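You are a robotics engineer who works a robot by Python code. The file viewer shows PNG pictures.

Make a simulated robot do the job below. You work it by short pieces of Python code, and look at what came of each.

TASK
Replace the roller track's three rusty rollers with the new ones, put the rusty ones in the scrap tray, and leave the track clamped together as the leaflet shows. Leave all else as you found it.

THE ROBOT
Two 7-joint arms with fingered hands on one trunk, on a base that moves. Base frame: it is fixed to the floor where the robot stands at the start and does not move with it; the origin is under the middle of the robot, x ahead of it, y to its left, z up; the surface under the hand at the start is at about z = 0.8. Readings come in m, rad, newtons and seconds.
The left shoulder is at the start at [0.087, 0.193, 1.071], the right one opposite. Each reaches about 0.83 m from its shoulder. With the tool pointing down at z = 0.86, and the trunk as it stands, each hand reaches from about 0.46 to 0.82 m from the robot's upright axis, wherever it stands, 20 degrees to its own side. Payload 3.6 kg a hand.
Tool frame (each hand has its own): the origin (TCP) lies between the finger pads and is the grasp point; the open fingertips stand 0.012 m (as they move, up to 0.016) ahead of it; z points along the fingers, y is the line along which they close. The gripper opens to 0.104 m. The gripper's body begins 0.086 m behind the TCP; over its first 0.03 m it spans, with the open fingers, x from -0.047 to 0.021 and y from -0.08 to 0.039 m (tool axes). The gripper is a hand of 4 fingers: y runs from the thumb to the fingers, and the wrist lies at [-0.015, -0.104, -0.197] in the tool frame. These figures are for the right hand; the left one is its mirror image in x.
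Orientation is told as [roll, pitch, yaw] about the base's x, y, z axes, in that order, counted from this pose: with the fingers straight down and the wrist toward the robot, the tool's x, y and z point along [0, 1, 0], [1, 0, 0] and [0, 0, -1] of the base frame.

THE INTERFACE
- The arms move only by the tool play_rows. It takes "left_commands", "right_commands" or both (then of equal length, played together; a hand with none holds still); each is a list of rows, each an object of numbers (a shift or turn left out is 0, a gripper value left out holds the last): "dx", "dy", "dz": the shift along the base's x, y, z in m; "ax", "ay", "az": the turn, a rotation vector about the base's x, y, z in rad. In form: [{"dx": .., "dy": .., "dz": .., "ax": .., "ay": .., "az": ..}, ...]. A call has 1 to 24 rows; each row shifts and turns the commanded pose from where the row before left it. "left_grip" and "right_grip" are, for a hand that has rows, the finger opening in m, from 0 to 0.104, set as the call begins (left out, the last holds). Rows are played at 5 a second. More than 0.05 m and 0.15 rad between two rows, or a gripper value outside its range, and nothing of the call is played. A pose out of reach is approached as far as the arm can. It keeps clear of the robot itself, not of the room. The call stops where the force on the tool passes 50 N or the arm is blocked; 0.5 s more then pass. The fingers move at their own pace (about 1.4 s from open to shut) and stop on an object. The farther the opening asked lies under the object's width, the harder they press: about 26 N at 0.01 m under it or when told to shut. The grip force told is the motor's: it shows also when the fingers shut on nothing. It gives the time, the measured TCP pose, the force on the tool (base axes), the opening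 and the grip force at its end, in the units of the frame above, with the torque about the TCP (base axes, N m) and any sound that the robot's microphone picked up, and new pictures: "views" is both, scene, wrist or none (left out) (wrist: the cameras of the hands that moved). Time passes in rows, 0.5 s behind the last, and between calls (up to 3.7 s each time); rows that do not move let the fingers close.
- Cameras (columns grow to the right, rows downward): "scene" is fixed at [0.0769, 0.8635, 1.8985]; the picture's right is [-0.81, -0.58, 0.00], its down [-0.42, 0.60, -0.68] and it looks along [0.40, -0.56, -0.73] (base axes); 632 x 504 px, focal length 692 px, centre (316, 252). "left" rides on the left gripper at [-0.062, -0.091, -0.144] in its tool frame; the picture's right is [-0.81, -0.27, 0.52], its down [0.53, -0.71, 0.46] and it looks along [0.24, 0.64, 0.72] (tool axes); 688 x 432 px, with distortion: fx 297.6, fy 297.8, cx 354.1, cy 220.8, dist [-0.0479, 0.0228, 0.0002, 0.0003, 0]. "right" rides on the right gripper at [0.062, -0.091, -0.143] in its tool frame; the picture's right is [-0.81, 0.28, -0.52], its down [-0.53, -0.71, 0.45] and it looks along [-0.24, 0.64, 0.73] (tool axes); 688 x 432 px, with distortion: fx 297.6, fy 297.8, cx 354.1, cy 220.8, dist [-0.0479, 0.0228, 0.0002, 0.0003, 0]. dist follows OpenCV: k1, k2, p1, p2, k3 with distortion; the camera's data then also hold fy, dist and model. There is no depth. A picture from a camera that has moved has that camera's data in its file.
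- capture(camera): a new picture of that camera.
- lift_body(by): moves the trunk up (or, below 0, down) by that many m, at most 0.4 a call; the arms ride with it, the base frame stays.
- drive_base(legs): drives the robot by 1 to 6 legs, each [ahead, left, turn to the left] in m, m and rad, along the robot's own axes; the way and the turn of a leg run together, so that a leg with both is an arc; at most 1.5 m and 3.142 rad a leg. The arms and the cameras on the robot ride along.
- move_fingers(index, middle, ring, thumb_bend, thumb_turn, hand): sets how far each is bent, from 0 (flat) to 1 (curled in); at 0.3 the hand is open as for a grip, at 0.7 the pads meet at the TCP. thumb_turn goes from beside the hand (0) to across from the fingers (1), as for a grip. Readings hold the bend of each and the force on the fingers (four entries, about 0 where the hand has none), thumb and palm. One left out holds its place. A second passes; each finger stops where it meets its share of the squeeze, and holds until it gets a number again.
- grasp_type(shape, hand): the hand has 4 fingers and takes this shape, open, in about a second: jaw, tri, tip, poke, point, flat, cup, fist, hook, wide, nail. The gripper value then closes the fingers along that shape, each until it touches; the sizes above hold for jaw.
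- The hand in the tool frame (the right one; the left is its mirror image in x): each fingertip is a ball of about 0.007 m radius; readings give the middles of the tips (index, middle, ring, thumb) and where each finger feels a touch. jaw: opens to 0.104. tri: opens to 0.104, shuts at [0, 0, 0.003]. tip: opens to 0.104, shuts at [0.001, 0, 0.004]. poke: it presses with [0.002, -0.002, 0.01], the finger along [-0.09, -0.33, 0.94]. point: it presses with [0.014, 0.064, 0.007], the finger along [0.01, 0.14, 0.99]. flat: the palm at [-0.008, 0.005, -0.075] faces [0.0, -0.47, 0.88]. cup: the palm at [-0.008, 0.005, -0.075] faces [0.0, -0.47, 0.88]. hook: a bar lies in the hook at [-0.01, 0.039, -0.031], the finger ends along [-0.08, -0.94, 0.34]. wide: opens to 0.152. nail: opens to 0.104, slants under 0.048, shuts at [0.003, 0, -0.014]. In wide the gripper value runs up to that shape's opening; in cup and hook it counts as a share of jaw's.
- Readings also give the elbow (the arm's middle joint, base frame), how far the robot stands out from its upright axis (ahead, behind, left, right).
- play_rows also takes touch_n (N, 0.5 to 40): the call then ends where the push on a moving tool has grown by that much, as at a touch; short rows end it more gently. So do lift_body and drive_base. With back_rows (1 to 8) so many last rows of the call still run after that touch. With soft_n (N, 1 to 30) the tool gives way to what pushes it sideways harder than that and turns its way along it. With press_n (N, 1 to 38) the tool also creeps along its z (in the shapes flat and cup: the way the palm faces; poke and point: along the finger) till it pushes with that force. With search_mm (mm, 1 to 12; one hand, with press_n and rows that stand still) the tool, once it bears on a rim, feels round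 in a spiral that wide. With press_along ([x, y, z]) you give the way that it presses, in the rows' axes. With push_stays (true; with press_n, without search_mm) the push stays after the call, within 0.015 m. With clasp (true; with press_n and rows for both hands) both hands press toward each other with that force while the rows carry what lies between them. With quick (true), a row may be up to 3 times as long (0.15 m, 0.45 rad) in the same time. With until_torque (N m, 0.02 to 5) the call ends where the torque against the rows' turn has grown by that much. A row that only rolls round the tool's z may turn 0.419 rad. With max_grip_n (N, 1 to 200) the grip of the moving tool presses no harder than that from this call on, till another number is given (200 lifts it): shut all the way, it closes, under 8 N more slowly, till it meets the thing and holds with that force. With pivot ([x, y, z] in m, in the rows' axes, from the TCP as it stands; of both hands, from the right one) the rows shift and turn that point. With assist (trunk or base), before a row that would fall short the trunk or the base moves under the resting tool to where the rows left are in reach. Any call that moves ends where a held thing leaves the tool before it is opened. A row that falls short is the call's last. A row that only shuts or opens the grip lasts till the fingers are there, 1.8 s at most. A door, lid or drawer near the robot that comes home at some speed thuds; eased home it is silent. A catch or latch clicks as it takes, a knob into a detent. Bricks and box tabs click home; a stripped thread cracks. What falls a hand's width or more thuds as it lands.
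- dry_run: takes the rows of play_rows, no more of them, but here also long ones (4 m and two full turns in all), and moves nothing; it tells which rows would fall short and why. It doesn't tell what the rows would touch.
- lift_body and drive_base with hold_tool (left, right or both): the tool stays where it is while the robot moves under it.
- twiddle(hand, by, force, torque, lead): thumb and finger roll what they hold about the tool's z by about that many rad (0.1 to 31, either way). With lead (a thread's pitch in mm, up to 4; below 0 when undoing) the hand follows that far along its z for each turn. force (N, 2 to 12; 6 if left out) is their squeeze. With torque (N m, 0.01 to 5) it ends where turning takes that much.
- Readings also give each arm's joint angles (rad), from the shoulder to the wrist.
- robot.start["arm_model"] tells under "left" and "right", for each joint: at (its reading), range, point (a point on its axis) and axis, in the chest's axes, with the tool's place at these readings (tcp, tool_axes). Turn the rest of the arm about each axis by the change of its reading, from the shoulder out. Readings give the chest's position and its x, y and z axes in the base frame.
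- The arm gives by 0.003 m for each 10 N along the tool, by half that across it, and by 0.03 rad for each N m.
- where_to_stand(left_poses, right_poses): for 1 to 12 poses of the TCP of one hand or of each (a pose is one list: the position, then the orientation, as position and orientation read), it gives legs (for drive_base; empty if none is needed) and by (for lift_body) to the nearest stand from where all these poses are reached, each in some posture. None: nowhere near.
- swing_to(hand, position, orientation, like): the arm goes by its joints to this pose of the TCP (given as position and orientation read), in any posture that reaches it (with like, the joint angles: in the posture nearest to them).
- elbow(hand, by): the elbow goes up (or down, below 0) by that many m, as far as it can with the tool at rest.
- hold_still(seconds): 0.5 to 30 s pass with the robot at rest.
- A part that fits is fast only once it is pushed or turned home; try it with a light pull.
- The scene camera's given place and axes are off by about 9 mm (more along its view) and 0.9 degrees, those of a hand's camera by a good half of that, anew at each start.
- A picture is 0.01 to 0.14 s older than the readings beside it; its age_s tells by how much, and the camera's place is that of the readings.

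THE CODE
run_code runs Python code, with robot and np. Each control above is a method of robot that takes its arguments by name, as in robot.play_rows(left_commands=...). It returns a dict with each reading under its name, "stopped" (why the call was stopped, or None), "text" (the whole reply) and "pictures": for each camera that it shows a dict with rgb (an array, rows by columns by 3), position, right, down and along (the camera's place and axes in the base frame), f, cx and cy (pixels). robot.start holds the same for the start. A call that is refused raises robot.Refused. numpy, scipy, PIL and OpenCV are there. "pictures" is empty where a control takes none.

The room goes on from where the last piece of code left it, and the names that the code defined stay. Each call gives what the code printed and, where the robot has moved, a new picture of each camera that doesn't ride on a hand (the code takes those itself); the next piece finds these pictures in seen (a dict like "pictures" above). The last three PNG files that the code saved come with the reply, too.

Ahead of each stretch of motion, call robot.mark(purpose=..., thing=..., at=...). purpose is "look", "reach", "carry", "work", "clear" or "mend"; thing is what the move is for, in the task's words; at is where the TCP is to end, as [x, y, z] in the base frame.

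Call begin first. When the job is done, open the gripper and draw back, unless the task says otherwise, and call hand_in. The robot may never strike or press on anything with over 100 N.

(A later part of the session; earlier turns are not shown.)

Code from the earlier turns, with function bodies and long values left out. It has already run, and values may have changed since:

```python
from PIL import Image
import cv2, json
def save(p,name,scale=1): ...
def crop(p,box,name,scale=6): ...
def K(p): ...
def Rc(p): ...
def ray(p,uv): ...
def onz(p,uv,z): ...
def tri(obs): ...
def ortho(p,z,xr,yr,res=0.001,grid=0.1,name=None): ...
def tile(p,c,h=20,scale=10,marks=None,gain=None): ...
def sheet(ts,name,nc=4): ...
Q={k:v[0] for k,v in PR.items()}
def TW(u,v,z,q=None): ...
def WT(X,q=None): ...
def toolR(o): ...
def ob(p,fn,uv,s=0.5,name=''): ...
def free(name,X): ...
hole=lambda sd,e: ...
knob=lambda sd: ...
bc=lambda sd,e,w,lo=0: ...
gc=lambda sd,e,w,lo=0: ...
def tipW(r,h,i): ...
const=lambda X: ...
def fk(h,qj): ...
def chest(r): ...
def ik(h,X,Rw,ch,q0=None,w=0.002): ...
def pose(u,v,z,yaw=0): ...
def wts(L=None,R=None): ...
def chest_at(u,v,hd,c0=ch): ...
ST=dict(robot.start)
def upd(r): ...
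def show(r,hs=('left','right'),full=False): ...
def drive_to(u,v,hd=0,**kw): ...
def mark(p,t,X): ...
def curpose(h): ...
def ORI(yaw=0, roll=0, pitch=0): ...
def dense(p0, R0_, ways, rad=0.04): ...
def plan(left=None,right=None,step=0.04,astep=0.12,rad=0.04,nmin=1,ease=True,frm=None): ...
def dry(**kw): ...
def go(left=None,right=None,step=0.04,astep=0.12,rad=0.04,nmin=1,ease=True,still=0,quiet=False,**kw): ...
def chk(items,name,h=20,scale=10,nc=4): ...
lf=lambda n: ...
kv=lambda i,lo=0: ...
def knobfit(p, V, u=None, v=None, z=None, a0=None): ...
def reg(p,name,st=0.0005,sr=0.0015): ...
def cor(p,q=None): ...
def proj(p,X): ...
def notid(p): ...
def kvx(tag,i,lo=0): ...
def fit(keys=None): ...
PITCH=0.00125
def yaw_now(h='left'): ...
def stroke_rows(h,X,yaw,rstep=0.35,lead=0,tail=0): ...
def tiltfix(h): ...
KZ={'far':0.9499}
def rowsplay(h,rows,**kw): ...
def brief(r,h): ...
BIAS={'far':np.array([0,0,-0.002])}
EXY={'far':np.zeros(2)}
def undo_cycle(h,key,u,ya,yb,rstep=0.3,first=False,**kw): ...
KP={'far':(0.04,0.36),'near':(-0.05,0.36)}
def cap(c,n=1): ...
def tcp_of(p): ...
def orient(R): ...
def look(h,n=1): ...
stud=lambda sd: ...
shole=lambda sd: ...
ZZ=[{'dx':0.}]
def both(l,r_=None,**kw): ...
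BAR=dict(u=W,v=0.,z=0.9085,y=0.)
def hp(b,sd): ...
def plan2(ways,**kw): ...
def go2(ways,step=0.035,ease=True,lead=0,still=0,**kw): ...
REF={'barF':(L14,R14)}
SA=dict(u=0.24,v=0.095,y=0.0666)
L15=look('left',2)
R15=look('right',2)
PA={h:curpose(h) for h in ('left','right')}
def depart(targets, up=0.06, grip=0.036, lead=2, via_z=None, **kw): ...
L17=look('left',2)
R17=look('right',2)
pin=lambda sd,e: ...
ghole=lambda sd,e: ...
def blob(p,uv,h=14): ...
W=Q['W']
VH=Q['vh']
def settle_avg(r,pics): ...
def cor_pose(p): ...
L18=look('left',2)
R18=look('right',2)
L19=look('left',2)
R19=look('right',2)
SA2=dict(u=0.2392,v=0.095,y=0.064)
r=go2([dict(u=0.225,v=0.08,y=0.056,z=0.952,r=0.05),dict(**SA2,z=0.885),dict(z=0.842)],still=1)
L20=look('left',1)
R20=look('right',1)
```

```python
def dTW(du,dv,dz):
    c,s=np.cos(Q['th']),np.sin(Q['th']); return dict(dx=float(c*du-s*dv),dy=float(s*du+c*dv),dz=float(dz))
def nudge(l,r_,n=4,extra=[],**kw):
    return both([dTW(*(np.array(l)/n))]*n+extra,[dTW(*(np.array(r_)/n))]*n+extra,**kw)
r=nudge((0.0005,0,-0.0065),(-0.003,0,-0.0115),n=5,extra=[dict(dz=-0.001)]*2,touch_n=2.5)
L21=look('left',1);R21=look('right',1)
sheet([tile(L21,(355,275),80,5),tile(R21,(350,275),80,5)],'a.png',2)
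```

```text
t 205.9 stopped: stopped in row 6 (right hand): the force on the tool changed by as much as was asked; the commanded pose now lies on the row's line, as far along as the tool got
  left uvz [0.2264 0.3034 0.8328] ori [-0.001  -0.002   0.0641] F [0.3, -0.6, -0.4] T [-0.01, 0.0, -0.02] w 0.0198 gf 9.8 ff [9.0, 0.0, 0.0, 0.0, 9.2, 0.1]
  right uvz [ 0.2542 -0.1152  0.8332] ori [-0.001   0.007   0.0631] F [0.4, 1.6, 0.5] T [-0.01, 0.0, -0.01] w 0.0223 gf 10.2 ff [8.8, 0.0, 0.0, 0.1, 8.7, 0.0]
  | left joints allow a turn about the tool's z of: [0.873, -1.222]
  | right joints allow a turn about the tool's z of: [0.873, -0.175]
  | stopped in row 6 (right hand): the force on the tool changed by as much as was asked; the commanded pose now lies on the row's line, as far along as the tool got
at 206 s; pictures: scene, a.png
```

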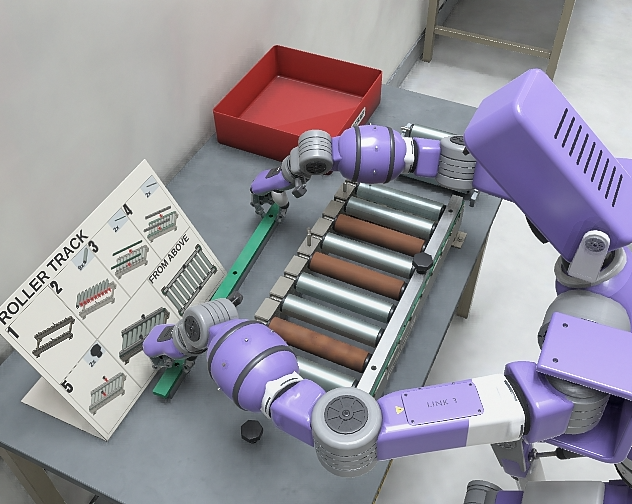

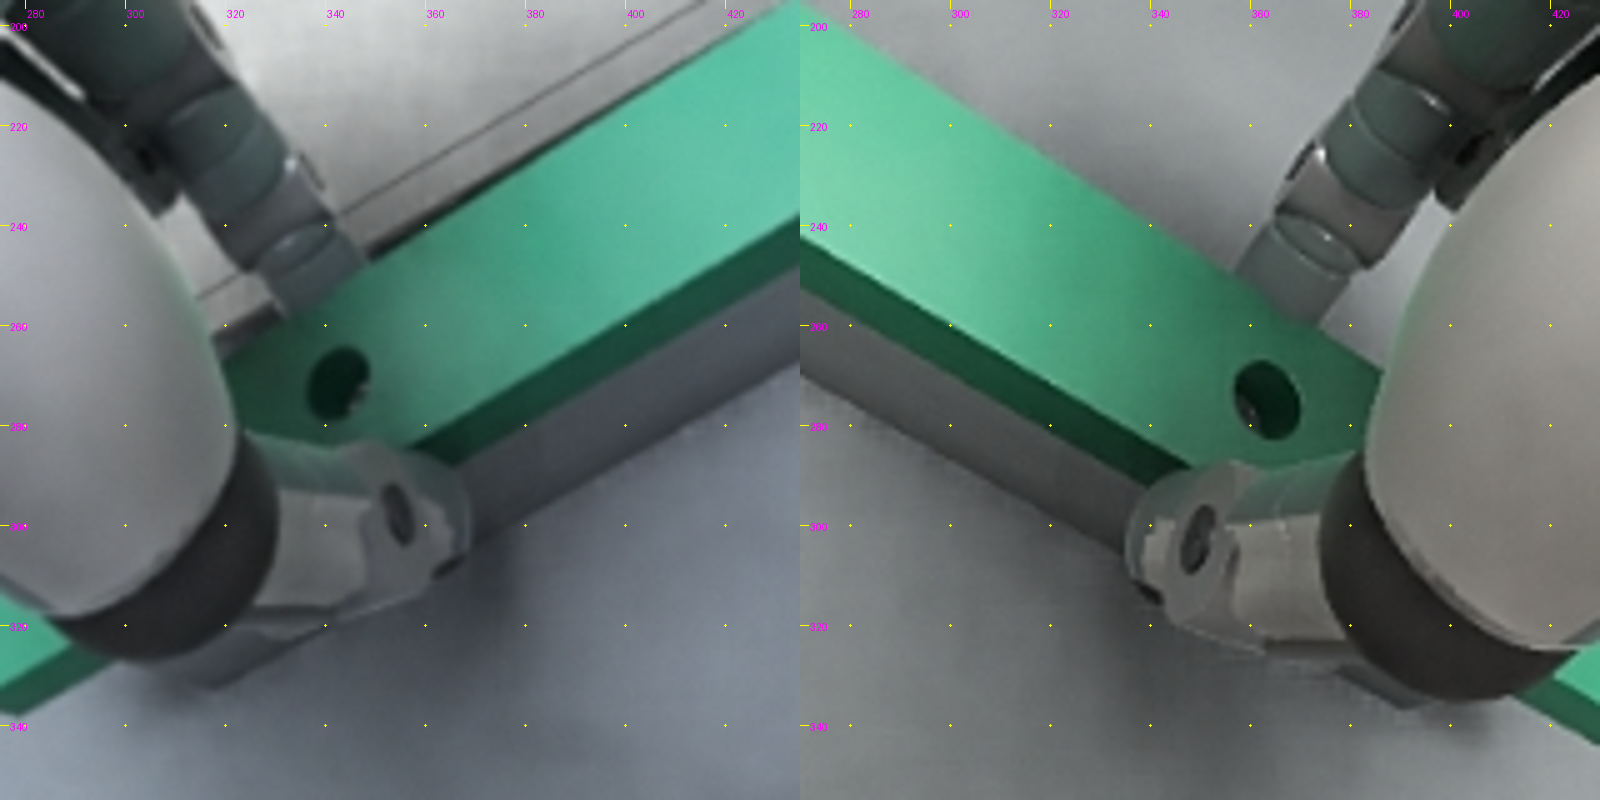

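```python
PA2={h:curpose(h) for h in ('left','right')}
c0=chest(robot.start); c0=(np.array([0.0704,0,1.078]),c0[1])
for ub,vb in [(-.565,.03),(-.575,.03),(-.565,0.0),(-.565,0.06)]:
    c=chest_at(ub,vb,0,c0); print(ub,vb)
    for h in ('left','right'):
        out=[]
        for y in np.arange(-2.0,1.7,0.4):
            qj,e,er=ik(h,TW(-W,Q['vk'],0.946),ORI(y),c); out.append('%.1f:%s'%(y,'ok(%.2f,%.2f)'%(qj[3],qj[5]) if e<0.001 else 'X'))
        print('  ',h,' '.join(out))
    for h,X in [('left',(-W,VH,0.891)),('right',(-W,-VH,0.891)),('left',(-W,VH,0.955)),('left',(0.17,0.305,0.817)),('right',(0.198,-0.115,0.817))]:
        qj,e,er=ik(h,TW(*X),ORI(0.03),c); print('     ',h,X,round(e,4),np.round(qj,2))
```

```text
-0.565 0.03
   left -2.0:ok(1.63,-1.84) -1.6:ok(1.83,-1.68) -1.2:ok(1.99,-1.61) -0.8:ok(2.10,-1.70) -0.4:ok(2.13,-1.92) -0.0:ok(2.07,-2.01) 0.4:ok(1.94,-2.01) 0.8:ok(1.76,-2.01) 1.2:ok(1.56,-2.01) 1.6:ok(1.35,-2.01)
   right -2.0:ok(1.59,2.01) -1.6:ok(1.76,2.01) -1.2:ok(1.93,2.01) -0.8:ok(2.11,2.01) -0.4:ok(2.25,2.01) -0.0:ok(2.33,2.01) 0.4:ok(2.33,1.74) 0.8:ok(2.25,1.54) 1.2:X 1.6:X
      left (np.float64(-0.11793309185738951), np.float64(0.21015953404722518), 0.891) 0.0 [ 1.55  0.99 -0.78  2.46  0.91 -1.78  1.16]
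      right (np.float64(-0.11793309185738951), np.float64(-0.21015953404722518), 0.891) 0.0 [ 1.76  1.35 -1.04  2.43 -2.08  1.38 -2.11]
      left (np.float64(-0.11793309185738951), np.float64(0.21015953404722518), 0.955) 0.0 [ 1.7   0.91 -0.67  2.41  1.08 -1.95  1.14]
      left (0.17, 0.305, 0.817) 0.0 [ 1.77  0.56 -0.88  1.01  0.83 -1.14  0.33]
      right (0.198, -0.115, 0.817) 0.0001 [ 1.91  0.29 -1.12  0.8  -2.28  1.07 -2.68]
-0.575 0.03
   left -2.0:ok(1.58,-1.85) -1.6:ok(1.78,-1.68) -1.2:ok(1.95,-1.60) -0.8:ok(2.06,-1.69) -0.4:ok(2.09,-1.90) -0.0:ok(2.04,-2.01) 0.4:ok(1.91,-2.01) 0.8:ok(1.73,-2.01) 1.2:ok(1.52,-2.01) 1.6:ok(1.31,-2.01)
   right -2.0:ok(1.55,2.01) -1.6:ok(1.72,2.01) -1.2:ok(1.90,2.01) -0.8:ok(2.07,2.01) -0.4:ok(2.21,2.01) -0.0:ok(2.29,2.00) 0.4:ok(2.29,1.72) 0.8:ok(2.21,1.54) 1.2:X 1.6:X
      left (np.float64(-0.11793309185738951), np.float64(0.21015953404722518), 0.891) 0.0 [ 1.55  0.98 -0.78  2.43  0.9  -1.77  1.14]
      right (np.float64(-0.11793309185738951), np.float64(-0.21015953404722518), 0.891) 0.0 [ 1.75  1.32 -1.02  2.39 -2.09  1.39 -2.12]
      left (np.float64(-0.11793309185738951), np.float64(0.21015953404722518), 0.955) 0.0 [ 1.71  0.9  -0.68  2.38  1.06 -1.94  1.11]
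      left (0.17, 0.305, 0.817) 0.0 [ 1.79  0.53 -0.88  0.92  0.83 -1.12  0.29]
      right (0.198, -0.115, 0.817) 0.0001 [ 1.94  0.24 -1.11  0.68 -2.26  1.03 -2.75]
-0.565 0.0
   left -2.0:ok(1.68,-1.88) -1.6:ok(1.87,-1.71) -1.2:ok(2.04,-1.62) -0.8:ok(2.15,-1.70) -0.4:ok(2.19,-1.92) -0.0:ok(2.15,-2.01) 0.4:ok(2.03,-2.01) 0.8:ok(1.86,-2.01) 1.2:ok(1.67,-2.01) 1.6:ok(1.47,-1.95)
   right -2.0:ok(1.51,2.01) -1.6:ok(1.67,2.01) -1.2:ok(1.85,2.01) -0.8:ok(2.03,2.01) -0.4:ok(2.18,2.01) -0.0:ok(2.28,2.01) 0.4:ok(2.29,1.77) 0.8:ok(2.23,1.57) 1.2:X 1.6:X
      left (np.float64(-0.11793309185738951), np.float64(0.21015953404722518), 0.891) 0.0 [ 1.54  1.14 -0.78  2.46  0.97 -1.64  1.12]
      right (np.float64(-0.11793309185738951), np.float64(-0.21015953404722518), 0.891) 0.0 [ 1.72  1.22 -0.99  2.45 -2.13  1.51 -2.03]
      left (np.float64(-0.11793309185738951), np.float64(0.21015953404722518), 0.955) 0.0 [ 1.67  1.04 -0.63  2.41  1.13 -1.85  1.07]
      left (0.17, 0.305, 0.817) 0.0 [ 1.77  0.59 -0.85  0.96  0.87 -1.12  0.25]
      right (0.198, -0.115, 0.817) 0.0001 [ 1.92  0.23 -1.14  0.77 -2.3   1.07 -2.64]
-0.565 0.06
   left -2.0:ok(1.57,-1.81) -1.6:ok(1.77,-1.65) -1.2:ok(1.94,-1.59) -0.8:ok(2.04,-1.70) -0.4:ok(2.05,-1.92) -0.0:ok(1.98,-2.01) 0.4:ok(1.84,-2.01) 0.8:ok(1.65,-2.01) 1.2:ok(1.43,-2.01) 1.6:ok(1.21,-2.01)
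   right -2.0:ok(1.67,2.01) -1.6:ok(1.83,2.01) -1.2:ok(2.00,2.01) -0.8:ok(2.17,2.01) -0.4:ok(2.30,2.01) -0.0:ok(2.37,1.98) 0.4:ok(2.35,1.69) 0.8:ok(2.26,1.51) 1.2:X 1.6:X
      left (np.float64(-0.11793309185738951), np.float64(0.21015953404722518), 0.891) 0.0 [ 1.58  0.86 -0.82  2.46  0.86 -1.88  1.21]
      right (np.float64(-0.11793309185738951), np.float64(-0.21015953404722518), 0.891) 0.0 [ 1.81  1.46 -1.1   2.39 -2.03  1.27 -2.19]
      left (np.float64(-0.11793309185738951), np.float64(0.21015953404722518), 0.955) 0.0 [ 1.77  0.81 -0.75  2.41  1.05 -2.01  1.22]
      left (0.17, 0.305, 0.817) 0.0 [ 1.77  0.53 -0.9   1.04  0.79 -1.16  0.4 ]
      right (0.198, -0.115, 0.817) 0.0001 [ 1.9   0.35 -1.1   0.81 -2.25  1.06 -2.74]
at 206 s; pictures: none, as the robot has not moved
```

```python
def base_uv():
    c,R=chest(ST); a=np.arctan2(-R[0,1],R[1,1]); b=ST['robot x, y, heading']; return WT([b[0],b[1],0])[:2],a-Q['th']
def drive_by(du,dv,dh=0,**kw):
    _,hd=base_uv(); m=hd+dh/2
    r=upd(robot.drive_base(legs=[[float(np.cos(m)*du+np.sin(m)*dv),float(-np.sin(m)*du+np.cos(m)*dv),float(dh)]],**kw)); print('base',base_uv()); return r
print(base_uv())
du,dv=-0.075,-0.01
mark('reach','near clamp knob',TW(-W,Q['vk'],0.944))
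ws={}
for h,X,R in (('left',TW(-W-du,Q['vk']-dv,0.985),ORI(-1.9)),('right',TW(-W-du,-0.28-dv,1.0),ORI())):
    p,_=curpose(h); ws[h]=[(np.r_[p[:2],0.975],None,0.05),(X,R)]
rows=plan(**ws,astep=0.13)
for k in rows: rows[k]=ZZ*2+rows[k]
print(len(rows['left_commands']),robot.dry_run(**rows)['text'])
```

```text
(array([-0.4942,  0.0293]), np.float64(0.0003923512695358511))
22 every row is in reach
left fingertips at the last pose, as now bent (base frame): [[0.485, 0.051, 0.982], [0.497, 0.068, 1.044], [0.514, 0.068, 1.052], [0.49, 0.085, 0.983]]
right fingertips at the last pose, as now bent (base frame): [[0.545, -0.174, 0.996], [0.526, -0.186, 1.058], [0.527, -0.203, 1.066], [0.509, -0.181, 0.997]]
at 206 s; pictures: scene
```

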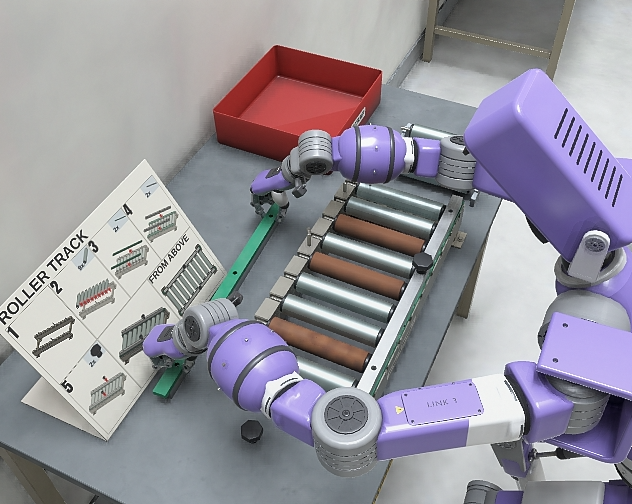

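```python
r=upd(robot.play_rows(**rows,left_grip=0.038,right_grip=0.038)); show(r)
r=drive_by(du,dv); show(r)
L22=look('left',2);R22=look('right',2);save(L22,'a.png',2);save(R22,'b.png',2)
```

```text
t 211.8 stopped: None
  left uvz [-0.0406 -0.0206  0.9867] ori [-0.003   0.004  -1.9039] F [0.6, -0.4, 0.6] T [0.08, 0.03, -0.02] w 0.038 gf 0.1 ff [0.0, 0.1, 0.1, 0.0, 0.0, 0.0]
  right uvz [-0.0447 -0.2681  1.0013] ori [-0.005  -0.006  -0.0049] F [-0.7, 0.0, 0.2] T [0.01, 0.01, 0.03] w 0.0381 gf 0.0 ff [0.0, 0.1, 0.1, 0.1, 0.0, 0.0]
  | left joints allow a turn about the tool's z of: [2.094, -3.84]
  | right joints allow a turn about the tool's z of: [1.745, -0.524]
base (array([-0.5686,  0.0228]), np.float64(0.0003923512695358511))
t 213.2 stopped: None
  left uvz [-0.1147 -0.0304  0.9876] ori [-0.002   0.004  -1.9029] F [-0.2, 0.2, 0.4] T [0.01, -0.02, 0.04] w 0.038 gf 0.1 ff [0.0, 0.1, 0.0, 0.0, 0.0, 0.0]
  right uvz [-0.1186 -0.2788  1.002 ] ori [-0.005  -0.004  -0.0039] F [0.3, 0.0, -0.2] T [0.01, -0.02, 0.0] w 0.0381 gf 0.1 ff [0.0, 0.0, 0.0, 0.0, 0.1, 0.1]
at 213 s; pictures: scene, a.png, b.png
```

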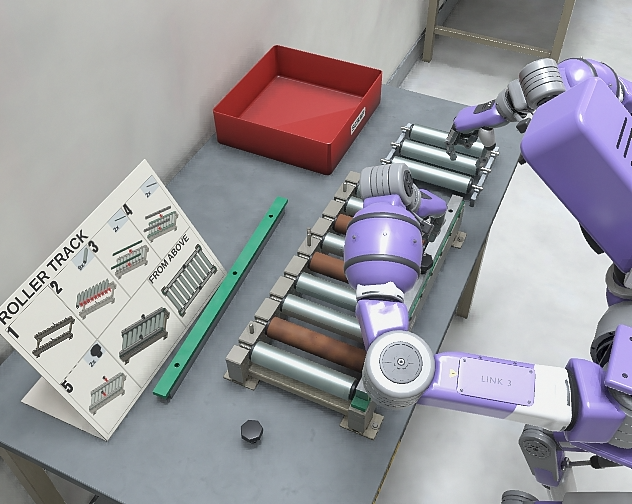

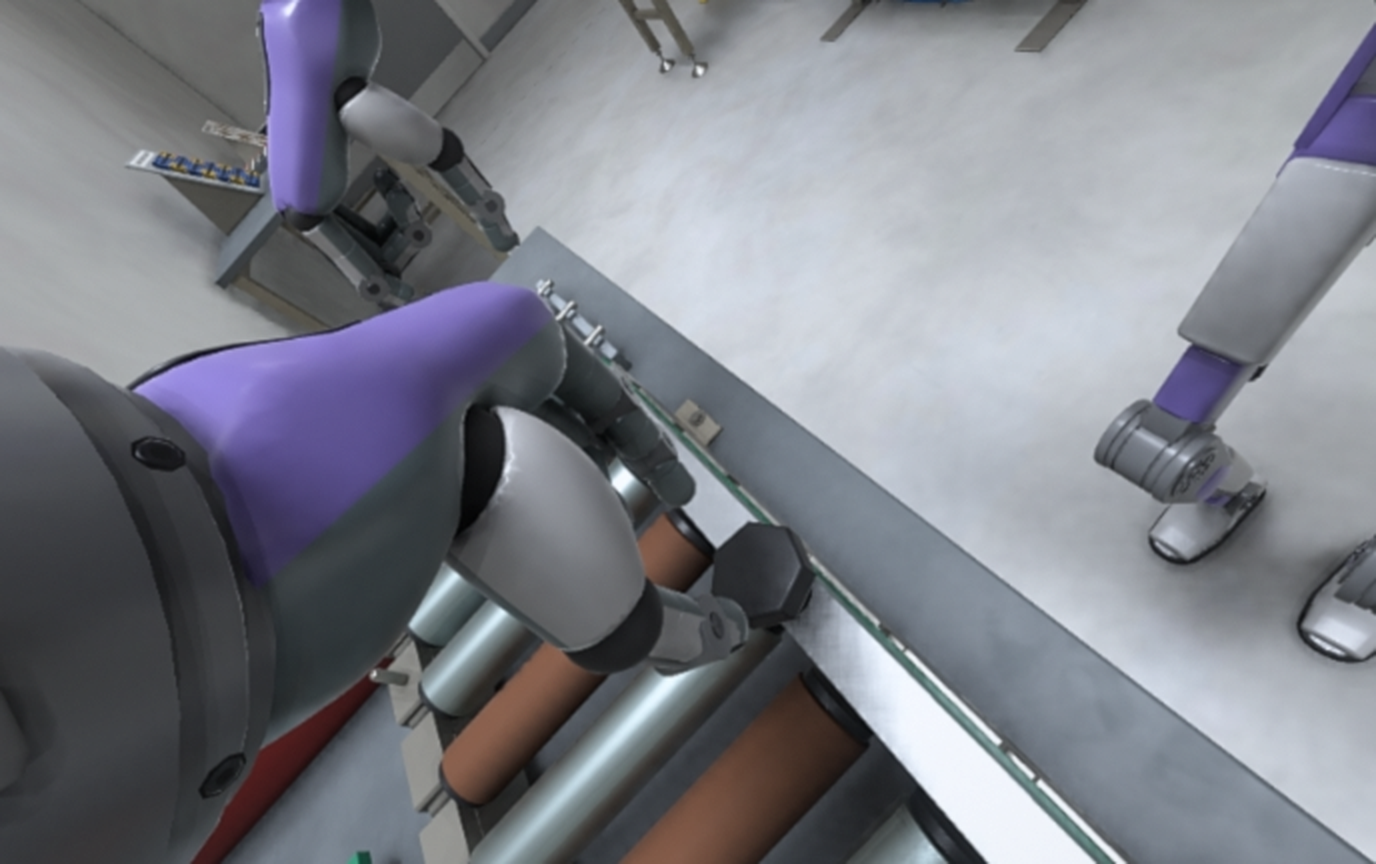

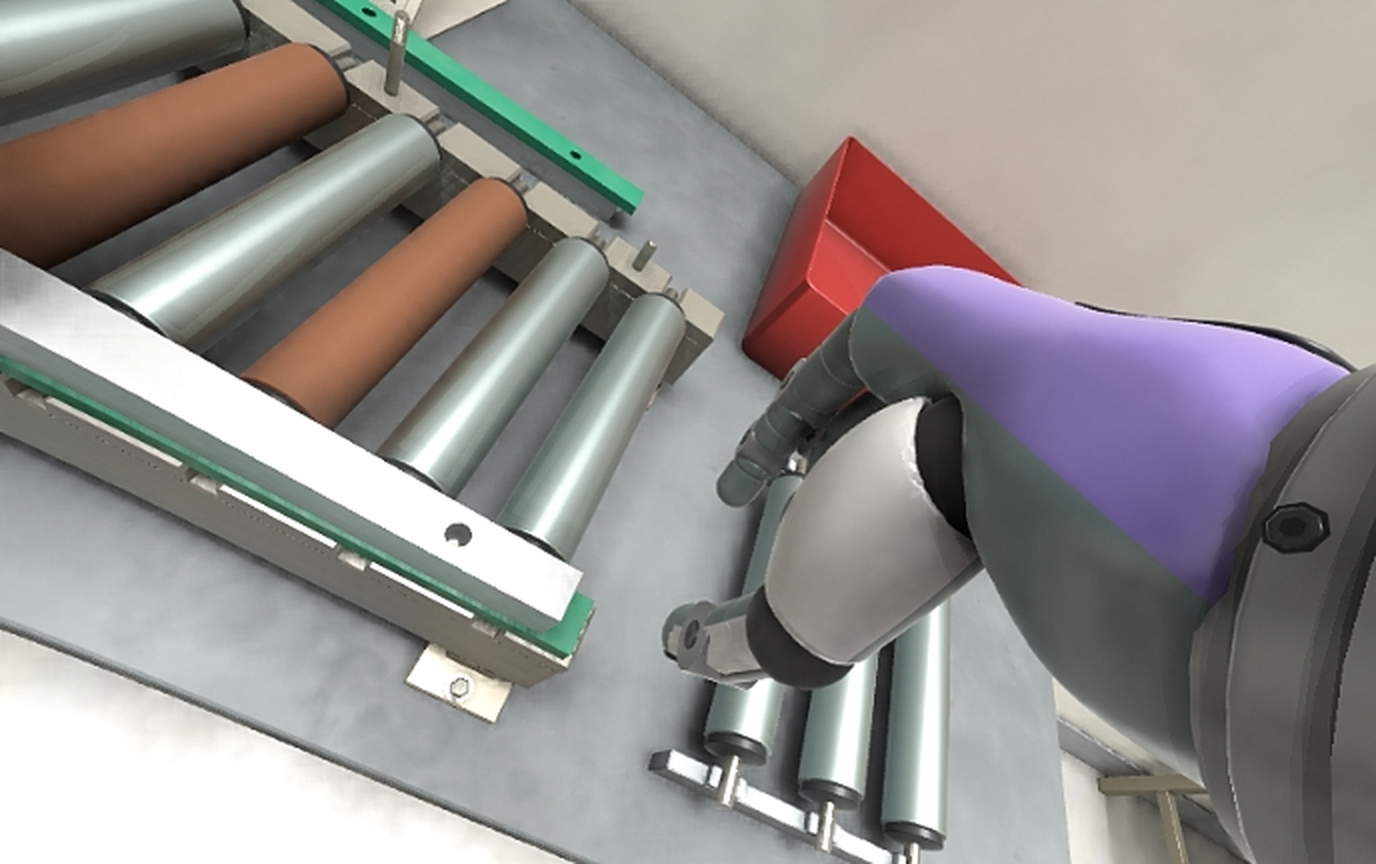

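```python
chk([(L22,knob(-1))],'a.png',h=40)
chk([(L22,pin(1,-1)),(L22,free('boltNR',None)),(R22,hole(-1,-1)),(R22,bc(-1,-1,1)),(R22,bc(-1,-1,-1)),(R22,free('boltNR',None)),(R22,pin(1,-1)),(R22,stud(1))],'b.png')
# right hand's outline on its own x=0 plane, seen by the left camera
Xr,Rr=tcp_of(R22); pc=cor(L22)
ys=np.arange(-0.11,0.07,0.00025); zs=np.arange(-0.16,0.02,0.00025); Y,Z=np.meshgrid(ys,zs)
uv=proj(pc,Xr+Y[...,None]*Rr[:,1]+Z[...,None]*Rr[:,2])-0.5
im=cv2.remap(L22['rgb'],uv[...,0].astype(np.float32),uv[...,1].astype(np.float32),cv2.INTER_CUBIC)
for y in np.arange(-0.1,0.07,0.02): c=int((y+0.11)/0.00025); cv2.line(im,(c,0),(c,720),(255,255,0),1); cv2.putText(im,'%.2f'%y,(c,12),0,0.4,(255,0,0))
for z in np.arange(-0.14,0.02,0.02): c=int((z+0.16)/0.00025); cv2.line(im,(0,c),(720,c),(255,255,0),1); cv2.putText(im,'%.2f'%z,(0,c),0,0.4,(255,0,0))
Image.fromarray(im).save('c.png')
```

```text
left [379.  284.5]
left [187.3 336.5]
left [348.7 208. ]
right [229.7 266.2]
right [292.  285.5]
right [280.5 309.8]
right [230.3 342.3]
right [327.2 120.5]
right [202.2   6.4]
at 213 s; pictures: a.png, b.png, c.png
```

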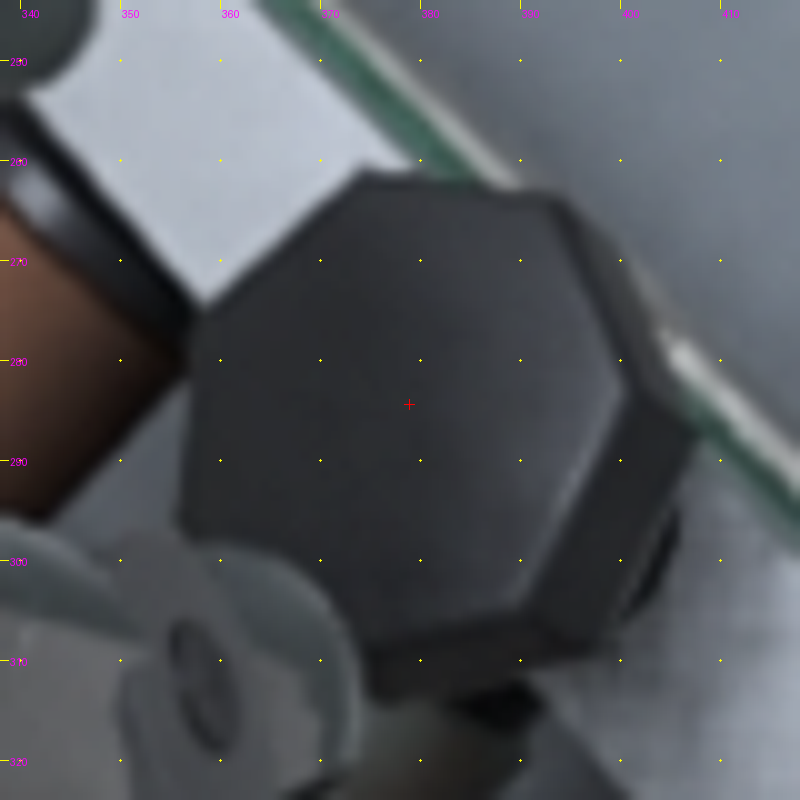

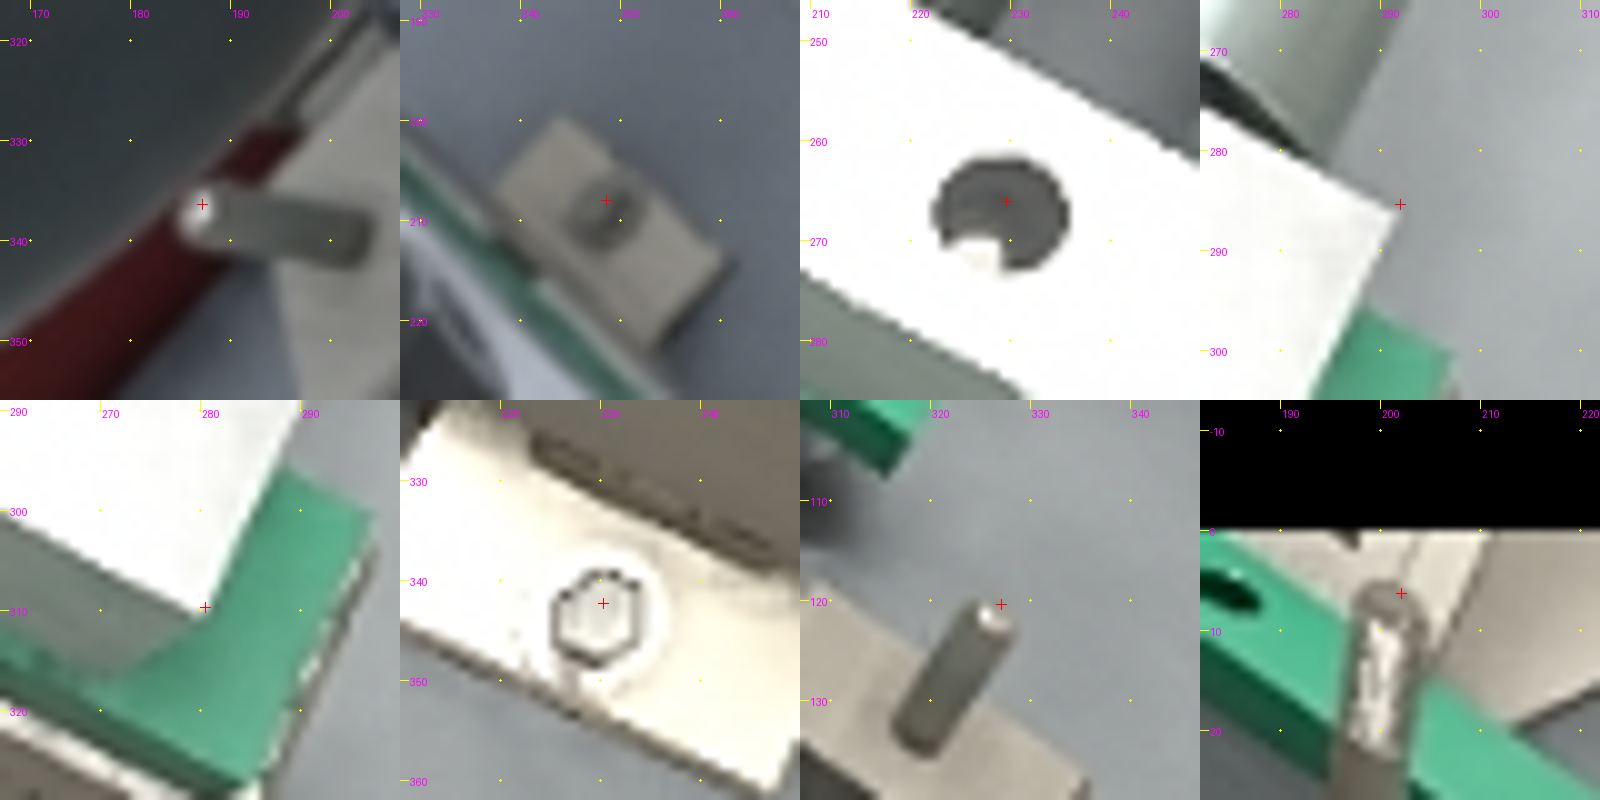

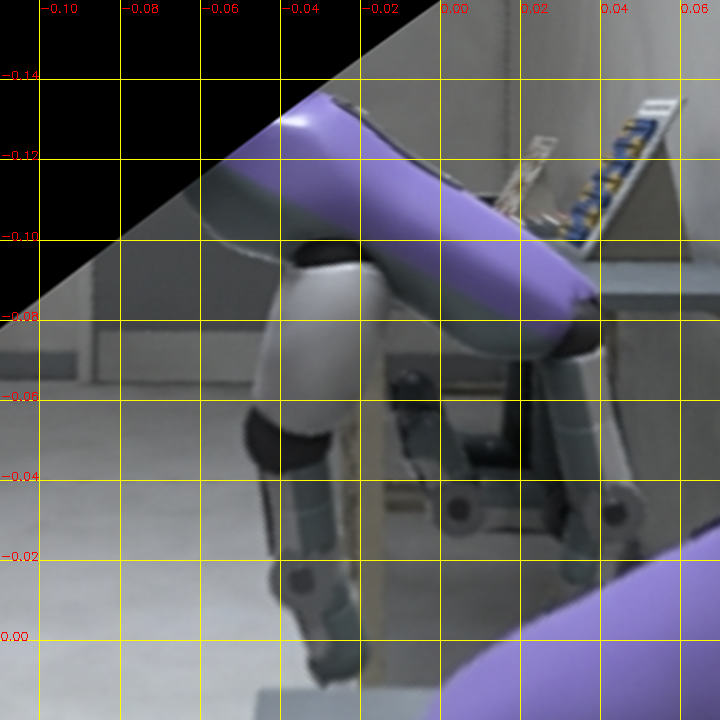

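```python
for n in ['L22','R22']: reg(globals()[n],n)
for p,fn,uv in [(L22,knob(-1),(377.7,284.7)),(L22,pin(1,-1),(186.5,337)),(L22,free('boltNR',None),(348.3,208.5)),(R22,hole(-1,-1),(229,267.3)),(R22,bc(-1,-1,1),(291.7,286.3)),(R22,bc(-1,-1,-1),(280.5,311)),(R22,free('boltNR',None),(230,343.2)),(R22,pin(1,-1),(326.3,121.3)),(R22,stud(1),(201.2,6.8))]: ob(p,fn,uv,0.7)
fit(['x0','y0','th','W','zb','vh','vk','zk','left_t0','left_t1','left_t2']); W=Q['W'];VH=Q['vh']
settle_avg(r,[L22,R22])
KZ['near']=Q['zk']
X=TW(-W,Q['vk'],KZ['near']-0.0028)
mark('reach','near clamp knob',X)
r=go(left=[(X,ORI(-1.9))],step=0.015,left_grip=0.052)
mark('work','near clamp knob',X+[0,0,0.006])
r=rowsplay('left',ZZ*2,grip=0.02,max_grip_n=24); brief(r,'left')
for i in range(4):
    r=rowsplay('left',[dict(az=0.04)]*2,until_torque=1.2); brief(r,'left')
    if r['stopped']: break
L23=look('left');sheet([tile(L23,(355,275),80,5)],'a.png',2)
```

```text
x0=0.5259 y0=0.0953 th=0.1732 W=0.1180 zb=0.9150 vh=0.2102 vk=-0.0302 zk=0.9467 left_t0=0.0058 left_t1=0.0020 left_t2=-0.0089
t 214.4 stopped: None
  left uvz [-0.1201 -0.0317  0.9442] ori [-0.002   0.004  -1.9032] F [0.4, -0.4, 0.6] T [-0.03, 0.02, -0.01] w 0.0504 gf 0.0 ff [0.0, 0.0, 0.0, 0.0, 0.0, 0.1]
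  | left joints allow a turn about the tool's z of: [2.269, -3.84]
t 215.9 None [-0.12   -0.0313  0.9442] [-0.002   0.004  -1.9032] F [-0.3, 0.1, -0.6] [-0.2, 0.35, 0.06] T [0.05, 0.03, -0.01] w 0.0316 gf 24.0 []
t 216.7 None [-0.1201 -0.0311  0.944 ] [ 0.002   0.003  -1.8222] F [-2.1, -0.9, 0.8] None T [0.01, 0.02, -0.06] w 0.0316 gf 24.7 []
t 217.4 None [-0.12   -0.0311  0.944 ] [ 0.001  -0.001  -1.7382] F [-2.3, -1.4, 0.1] None T [-0.02, -0.01, -0.05] w 0.0316 gf 24.2 []
t 218.2 None [-0.1201 -0.0312  0.944 ] [-0.003  -0.002  -1.6622] F [-2.2, -1.2, -0.8] None T [0.02, 0.01, -0.05] w 0.0316 gf 24.3 []
t 218.8 None [-0.1181 -0.0319  0.9433] [-0.002  -0.003  -1.5832] F [-1.7, -2.1, -0.3] None T [0.0, 0.0, -0.04] w 0.0316 gf 24.3 []
at 219 s; pictures: scene, a.png
```

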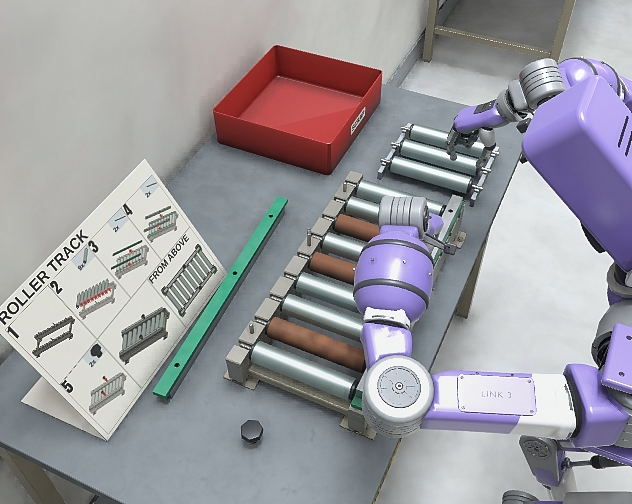

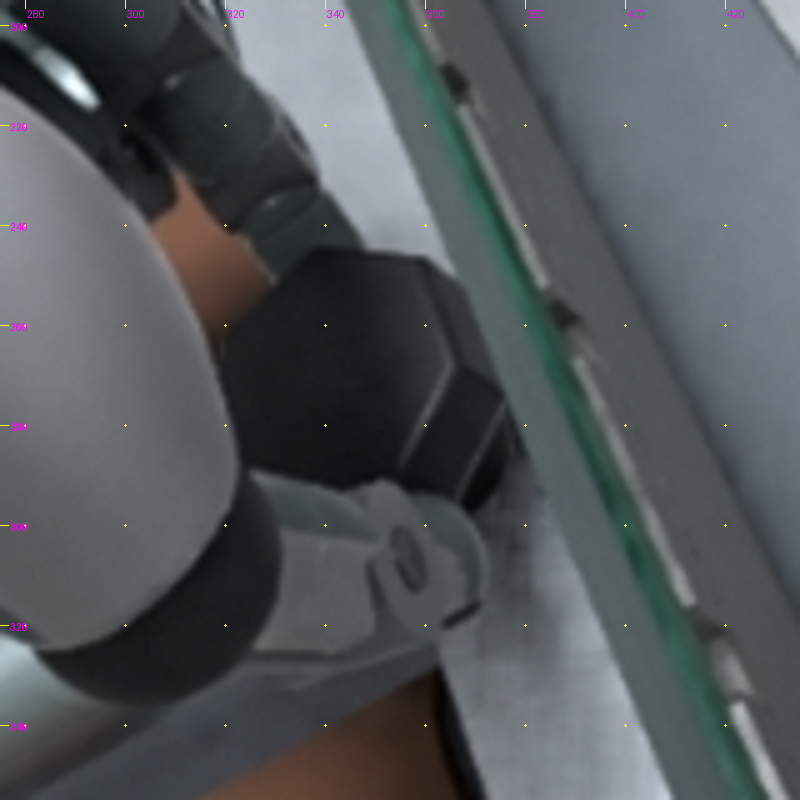

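```python
print(robot.dry_run(left_commands=[dict(az=0.7-yaw_now())]+[dict(az=-0.85)]*4)['text'])
BIAS['near']=np.array([0,0,-0.001]);EXY['near']=np.zeros(2)
TURN=0.32
p=np.array(ST['left_position']); y0=yaw_now()
rows=stroke_rows('left',p+[0,0,PITCH*(0.7-y0)/6.283],0.7,0.3)
r=rowsplay('left',rows,grip=0.02,max_grip_n=10); brief(r,'left'); TURN+=0.7-y0; KZ['near']+=PITCH*TURN/6.283
EXY['near']=0.5*(TW(-W,Q['vk'],0)-(p+np.array(r['left_position']))/2)[:2]
for i in range(2):
    r,up=undo_cycle('left','near',-W,-2.7,0.7); TURN+=3.4
    if up is None or r['stopped'] or up>0.004 or r['left_gripper_width']<0.029: break
L24=look('left');sheet([tile(L24,(355,275),80,5)],'a.png',2); print(TURN,KZ)
```

```text
every row is in reach
left fingertips at the last pose, as now bent (base frame): [[0.396, 0.032, 0.939], [0.421, 0.04, 1.002], [0.433, 0.026, 1.009], [0.434, 0.06, 0.94]]
t 221.0 None [-0.1178 -0.0302  0.9459] [ 0.     -0.001   0.7038] F [0.3, -2.7, -0.7] None T [0.01, 0.02, -0.05] w 0.0328 gf 10.1 []
  from [-0.1188 -0.0302  0.9421] t 229.6 None [-0.1177 -0.0303  0.9441] [-0.001   0.002   0.7028] F [4.2, -4.7, -1.1] None T [-0.07, -0.01, -0.06] w 0.0329 gf 9.5 []
  from [-0.1186 -0.03    0.9472] t 237.6 None [-0.1183 -0.0305  0.9482] [-0.006   0.      0.6998] F [-0.4, -0.5, -1.0] None T [0.02, -0.04, -0.04] w 0.0332 gf 10.3 []
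9.40223293406644 {'far': 0.9521381163872298, 'near': np.float64(0.9485651570637946)}
at 238 s; pictures: scene, a.png
```

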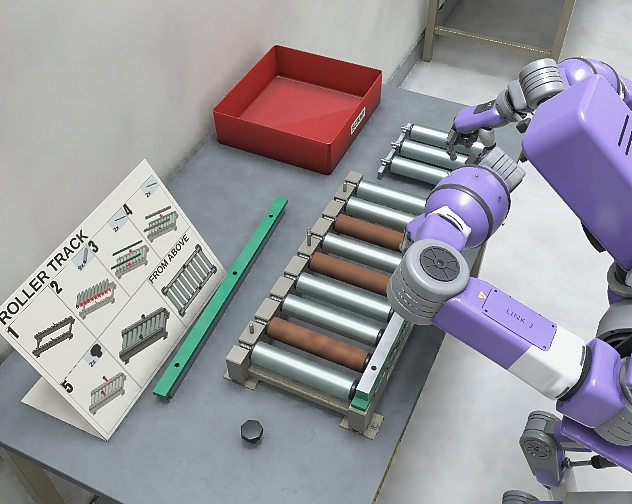

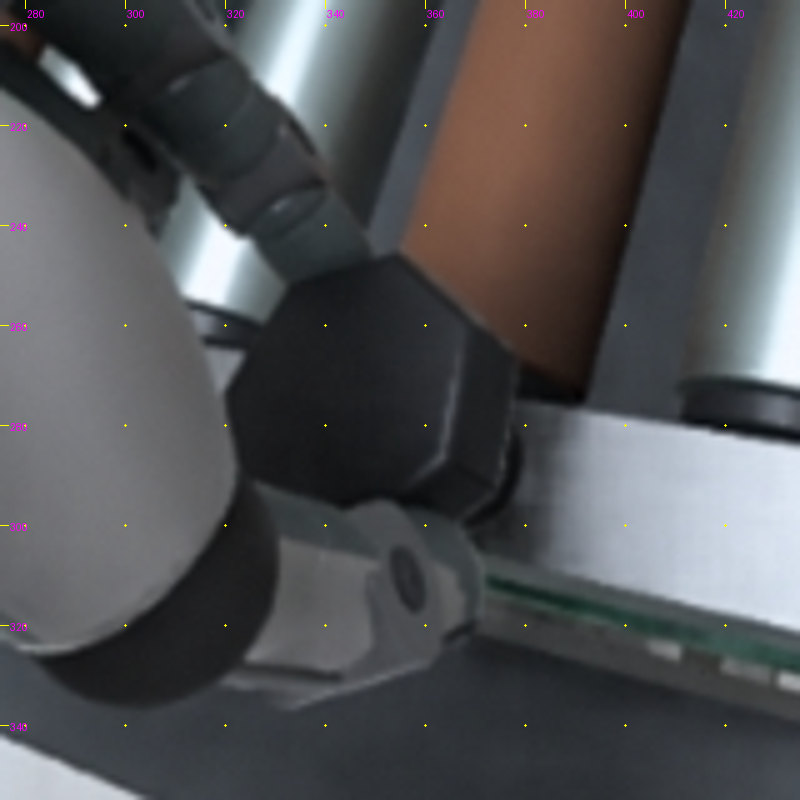

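```python
for i in range(5):
    r,up=undo_cycle('left','near',-W,-2.7,0.7); TURN+=3.4
    if up is None or r['stopped'] or up>0.0045 or r['left_gripper_width']<0.029: break
L25=look('left');sheet([tile(L25,(355,275),80,5)],'a.png',2); print(TURN,KZ)
```

```text
from [-0.1185 -0.0306  0.9451] t 245.3 None [-0.1196 -0.0282  0.9465] [0.007  0.     0.7048] F [2.5, -3.5, -1.3] None T [0.01, 0.01, -0.01] w 0.0322 gf 9.7 []
  from [-0.1202 -0.0318  0.9468] t 252.8 None [-0.117  -0.0302  0.9481] [-0.004   0.      0.7088] F [0.7, -1.1, -1.9] None T [-0.05, 0.02, -0.06] w 0.0342 gf 9.6 []
  from [-0.1184 -0.0297  0.9457] t 260.3 None [-0.1194 -0.0296  0.9487] [-0.002   0.      0.7038] F [1.4, -3.2, 0.8] None T [-0.07, 0.06, -0.06] w 0.0326 gf 10.2 []
  from [-0.1192 -0.0294  0.9488] t 268.8 None [-0.1186 -0.0305  0.9506] [0.     0.003  0.7068] F [1.0, -1.2, -0.9] None T [0.0, -0.01, -0.06] w 0.0338 gf 9.7 []
  from [-0.1176 -0.0295  0.9494] t 276.6 None [-0.1189 -0.0299  0.953 ] [0.     0.001  0.6988] F [-0.2, 0.2, -0.2] None T [-0.02, -0.01, 0.0] w 0.0333 gf 9.8 []
26.402232934066436 {'far': 0.9521381163872298, 'near': np.float64(0.9519471996044974)}
at 277 s; pictures: scene, a.png
```

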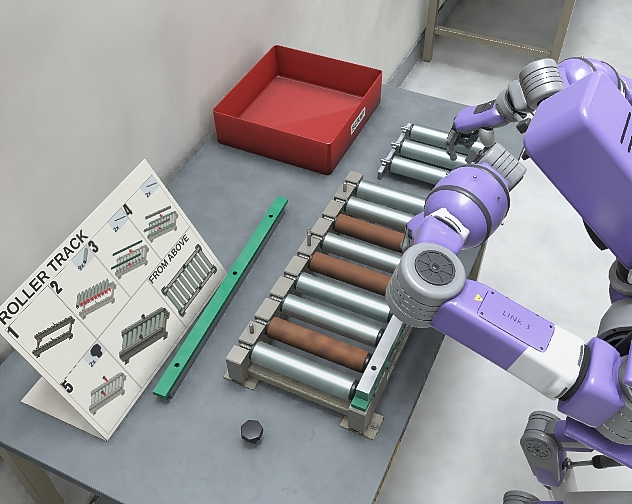

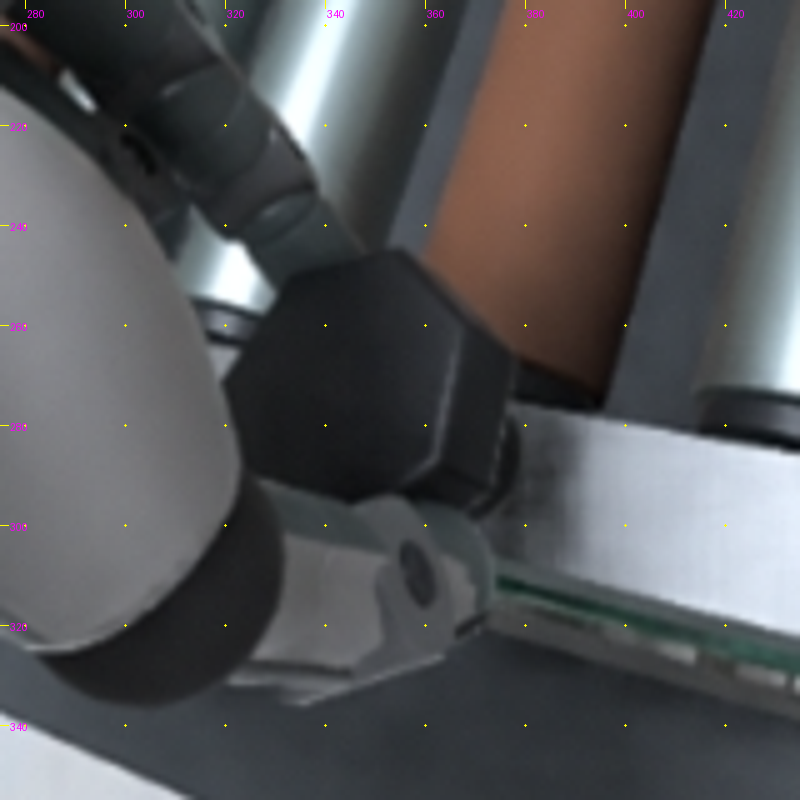

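```python
mark('carry','near clamp knob',TW(*KP['near'],0.83))
p,R=curpose('left')
r=go(left=[(p+[0,0,0.012],None)],step=0.006,touch_n=4,ease=False)
if not r['stopped']:
    r=go(left=[(p+[0,0,0.04],None,0.015),(TW(-0.06,0.33,0.985),ORI(0.1),0.06),(TW(*KP['near'],0.90),ORI(0),0.03),(TW(*KP['near'],0.839),ORI(0))])
    r=rowsplay('left',[dict(dz=-0.002)]*9,touch_n=2); brief(r,'left')
L26=look('left');R26=look('right',2);save(L26,'a.png',2);save(R26,'b.png',2)
```

```text
t 277.7 stopped: None
  left uvz [-0.117  -0.0294  0.965 ] ori [0.001  0.     0.7018] F [0.6, 0.2, -1.3] T [-0.03, 0.01, -0.04] w 0.0333 gf 9.7 ff [9.9, 0.1, 0.0, 0.1, 9.9, 0.0]
  | left joints allow a turn about the tool's z of: [4.887, -1.222]
t 281.1 stopped: None
  left uvz [-0.0507  0.3617  0.8384] ori [-0.001   0.      0.0038] F [0.9, -0.4, -0.1] T [0.01, -0.01, 0.01] w 0.0323 gf 10.1 ff [9.8, 0.1, 0.0, 0.0, 9.9, 0.0]
  | left joints allow a turn about the tool's z of: [3.316, -2.443]
t 283.1 stopped in row 8 (left hand): the force on the tool changed by as much as was asked; the commanded pose now lies on the row's line, as far along as the tool got [-0.0515  0.3595  0.8293] [-0.001   0.      0.0038] F [-0.6, 0.8, 0.9] None T [0.02, 0.04, 0.01] w 0.0327 gf 9.7 []
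at 283 s; pictures: scene, a.png, b.png
```

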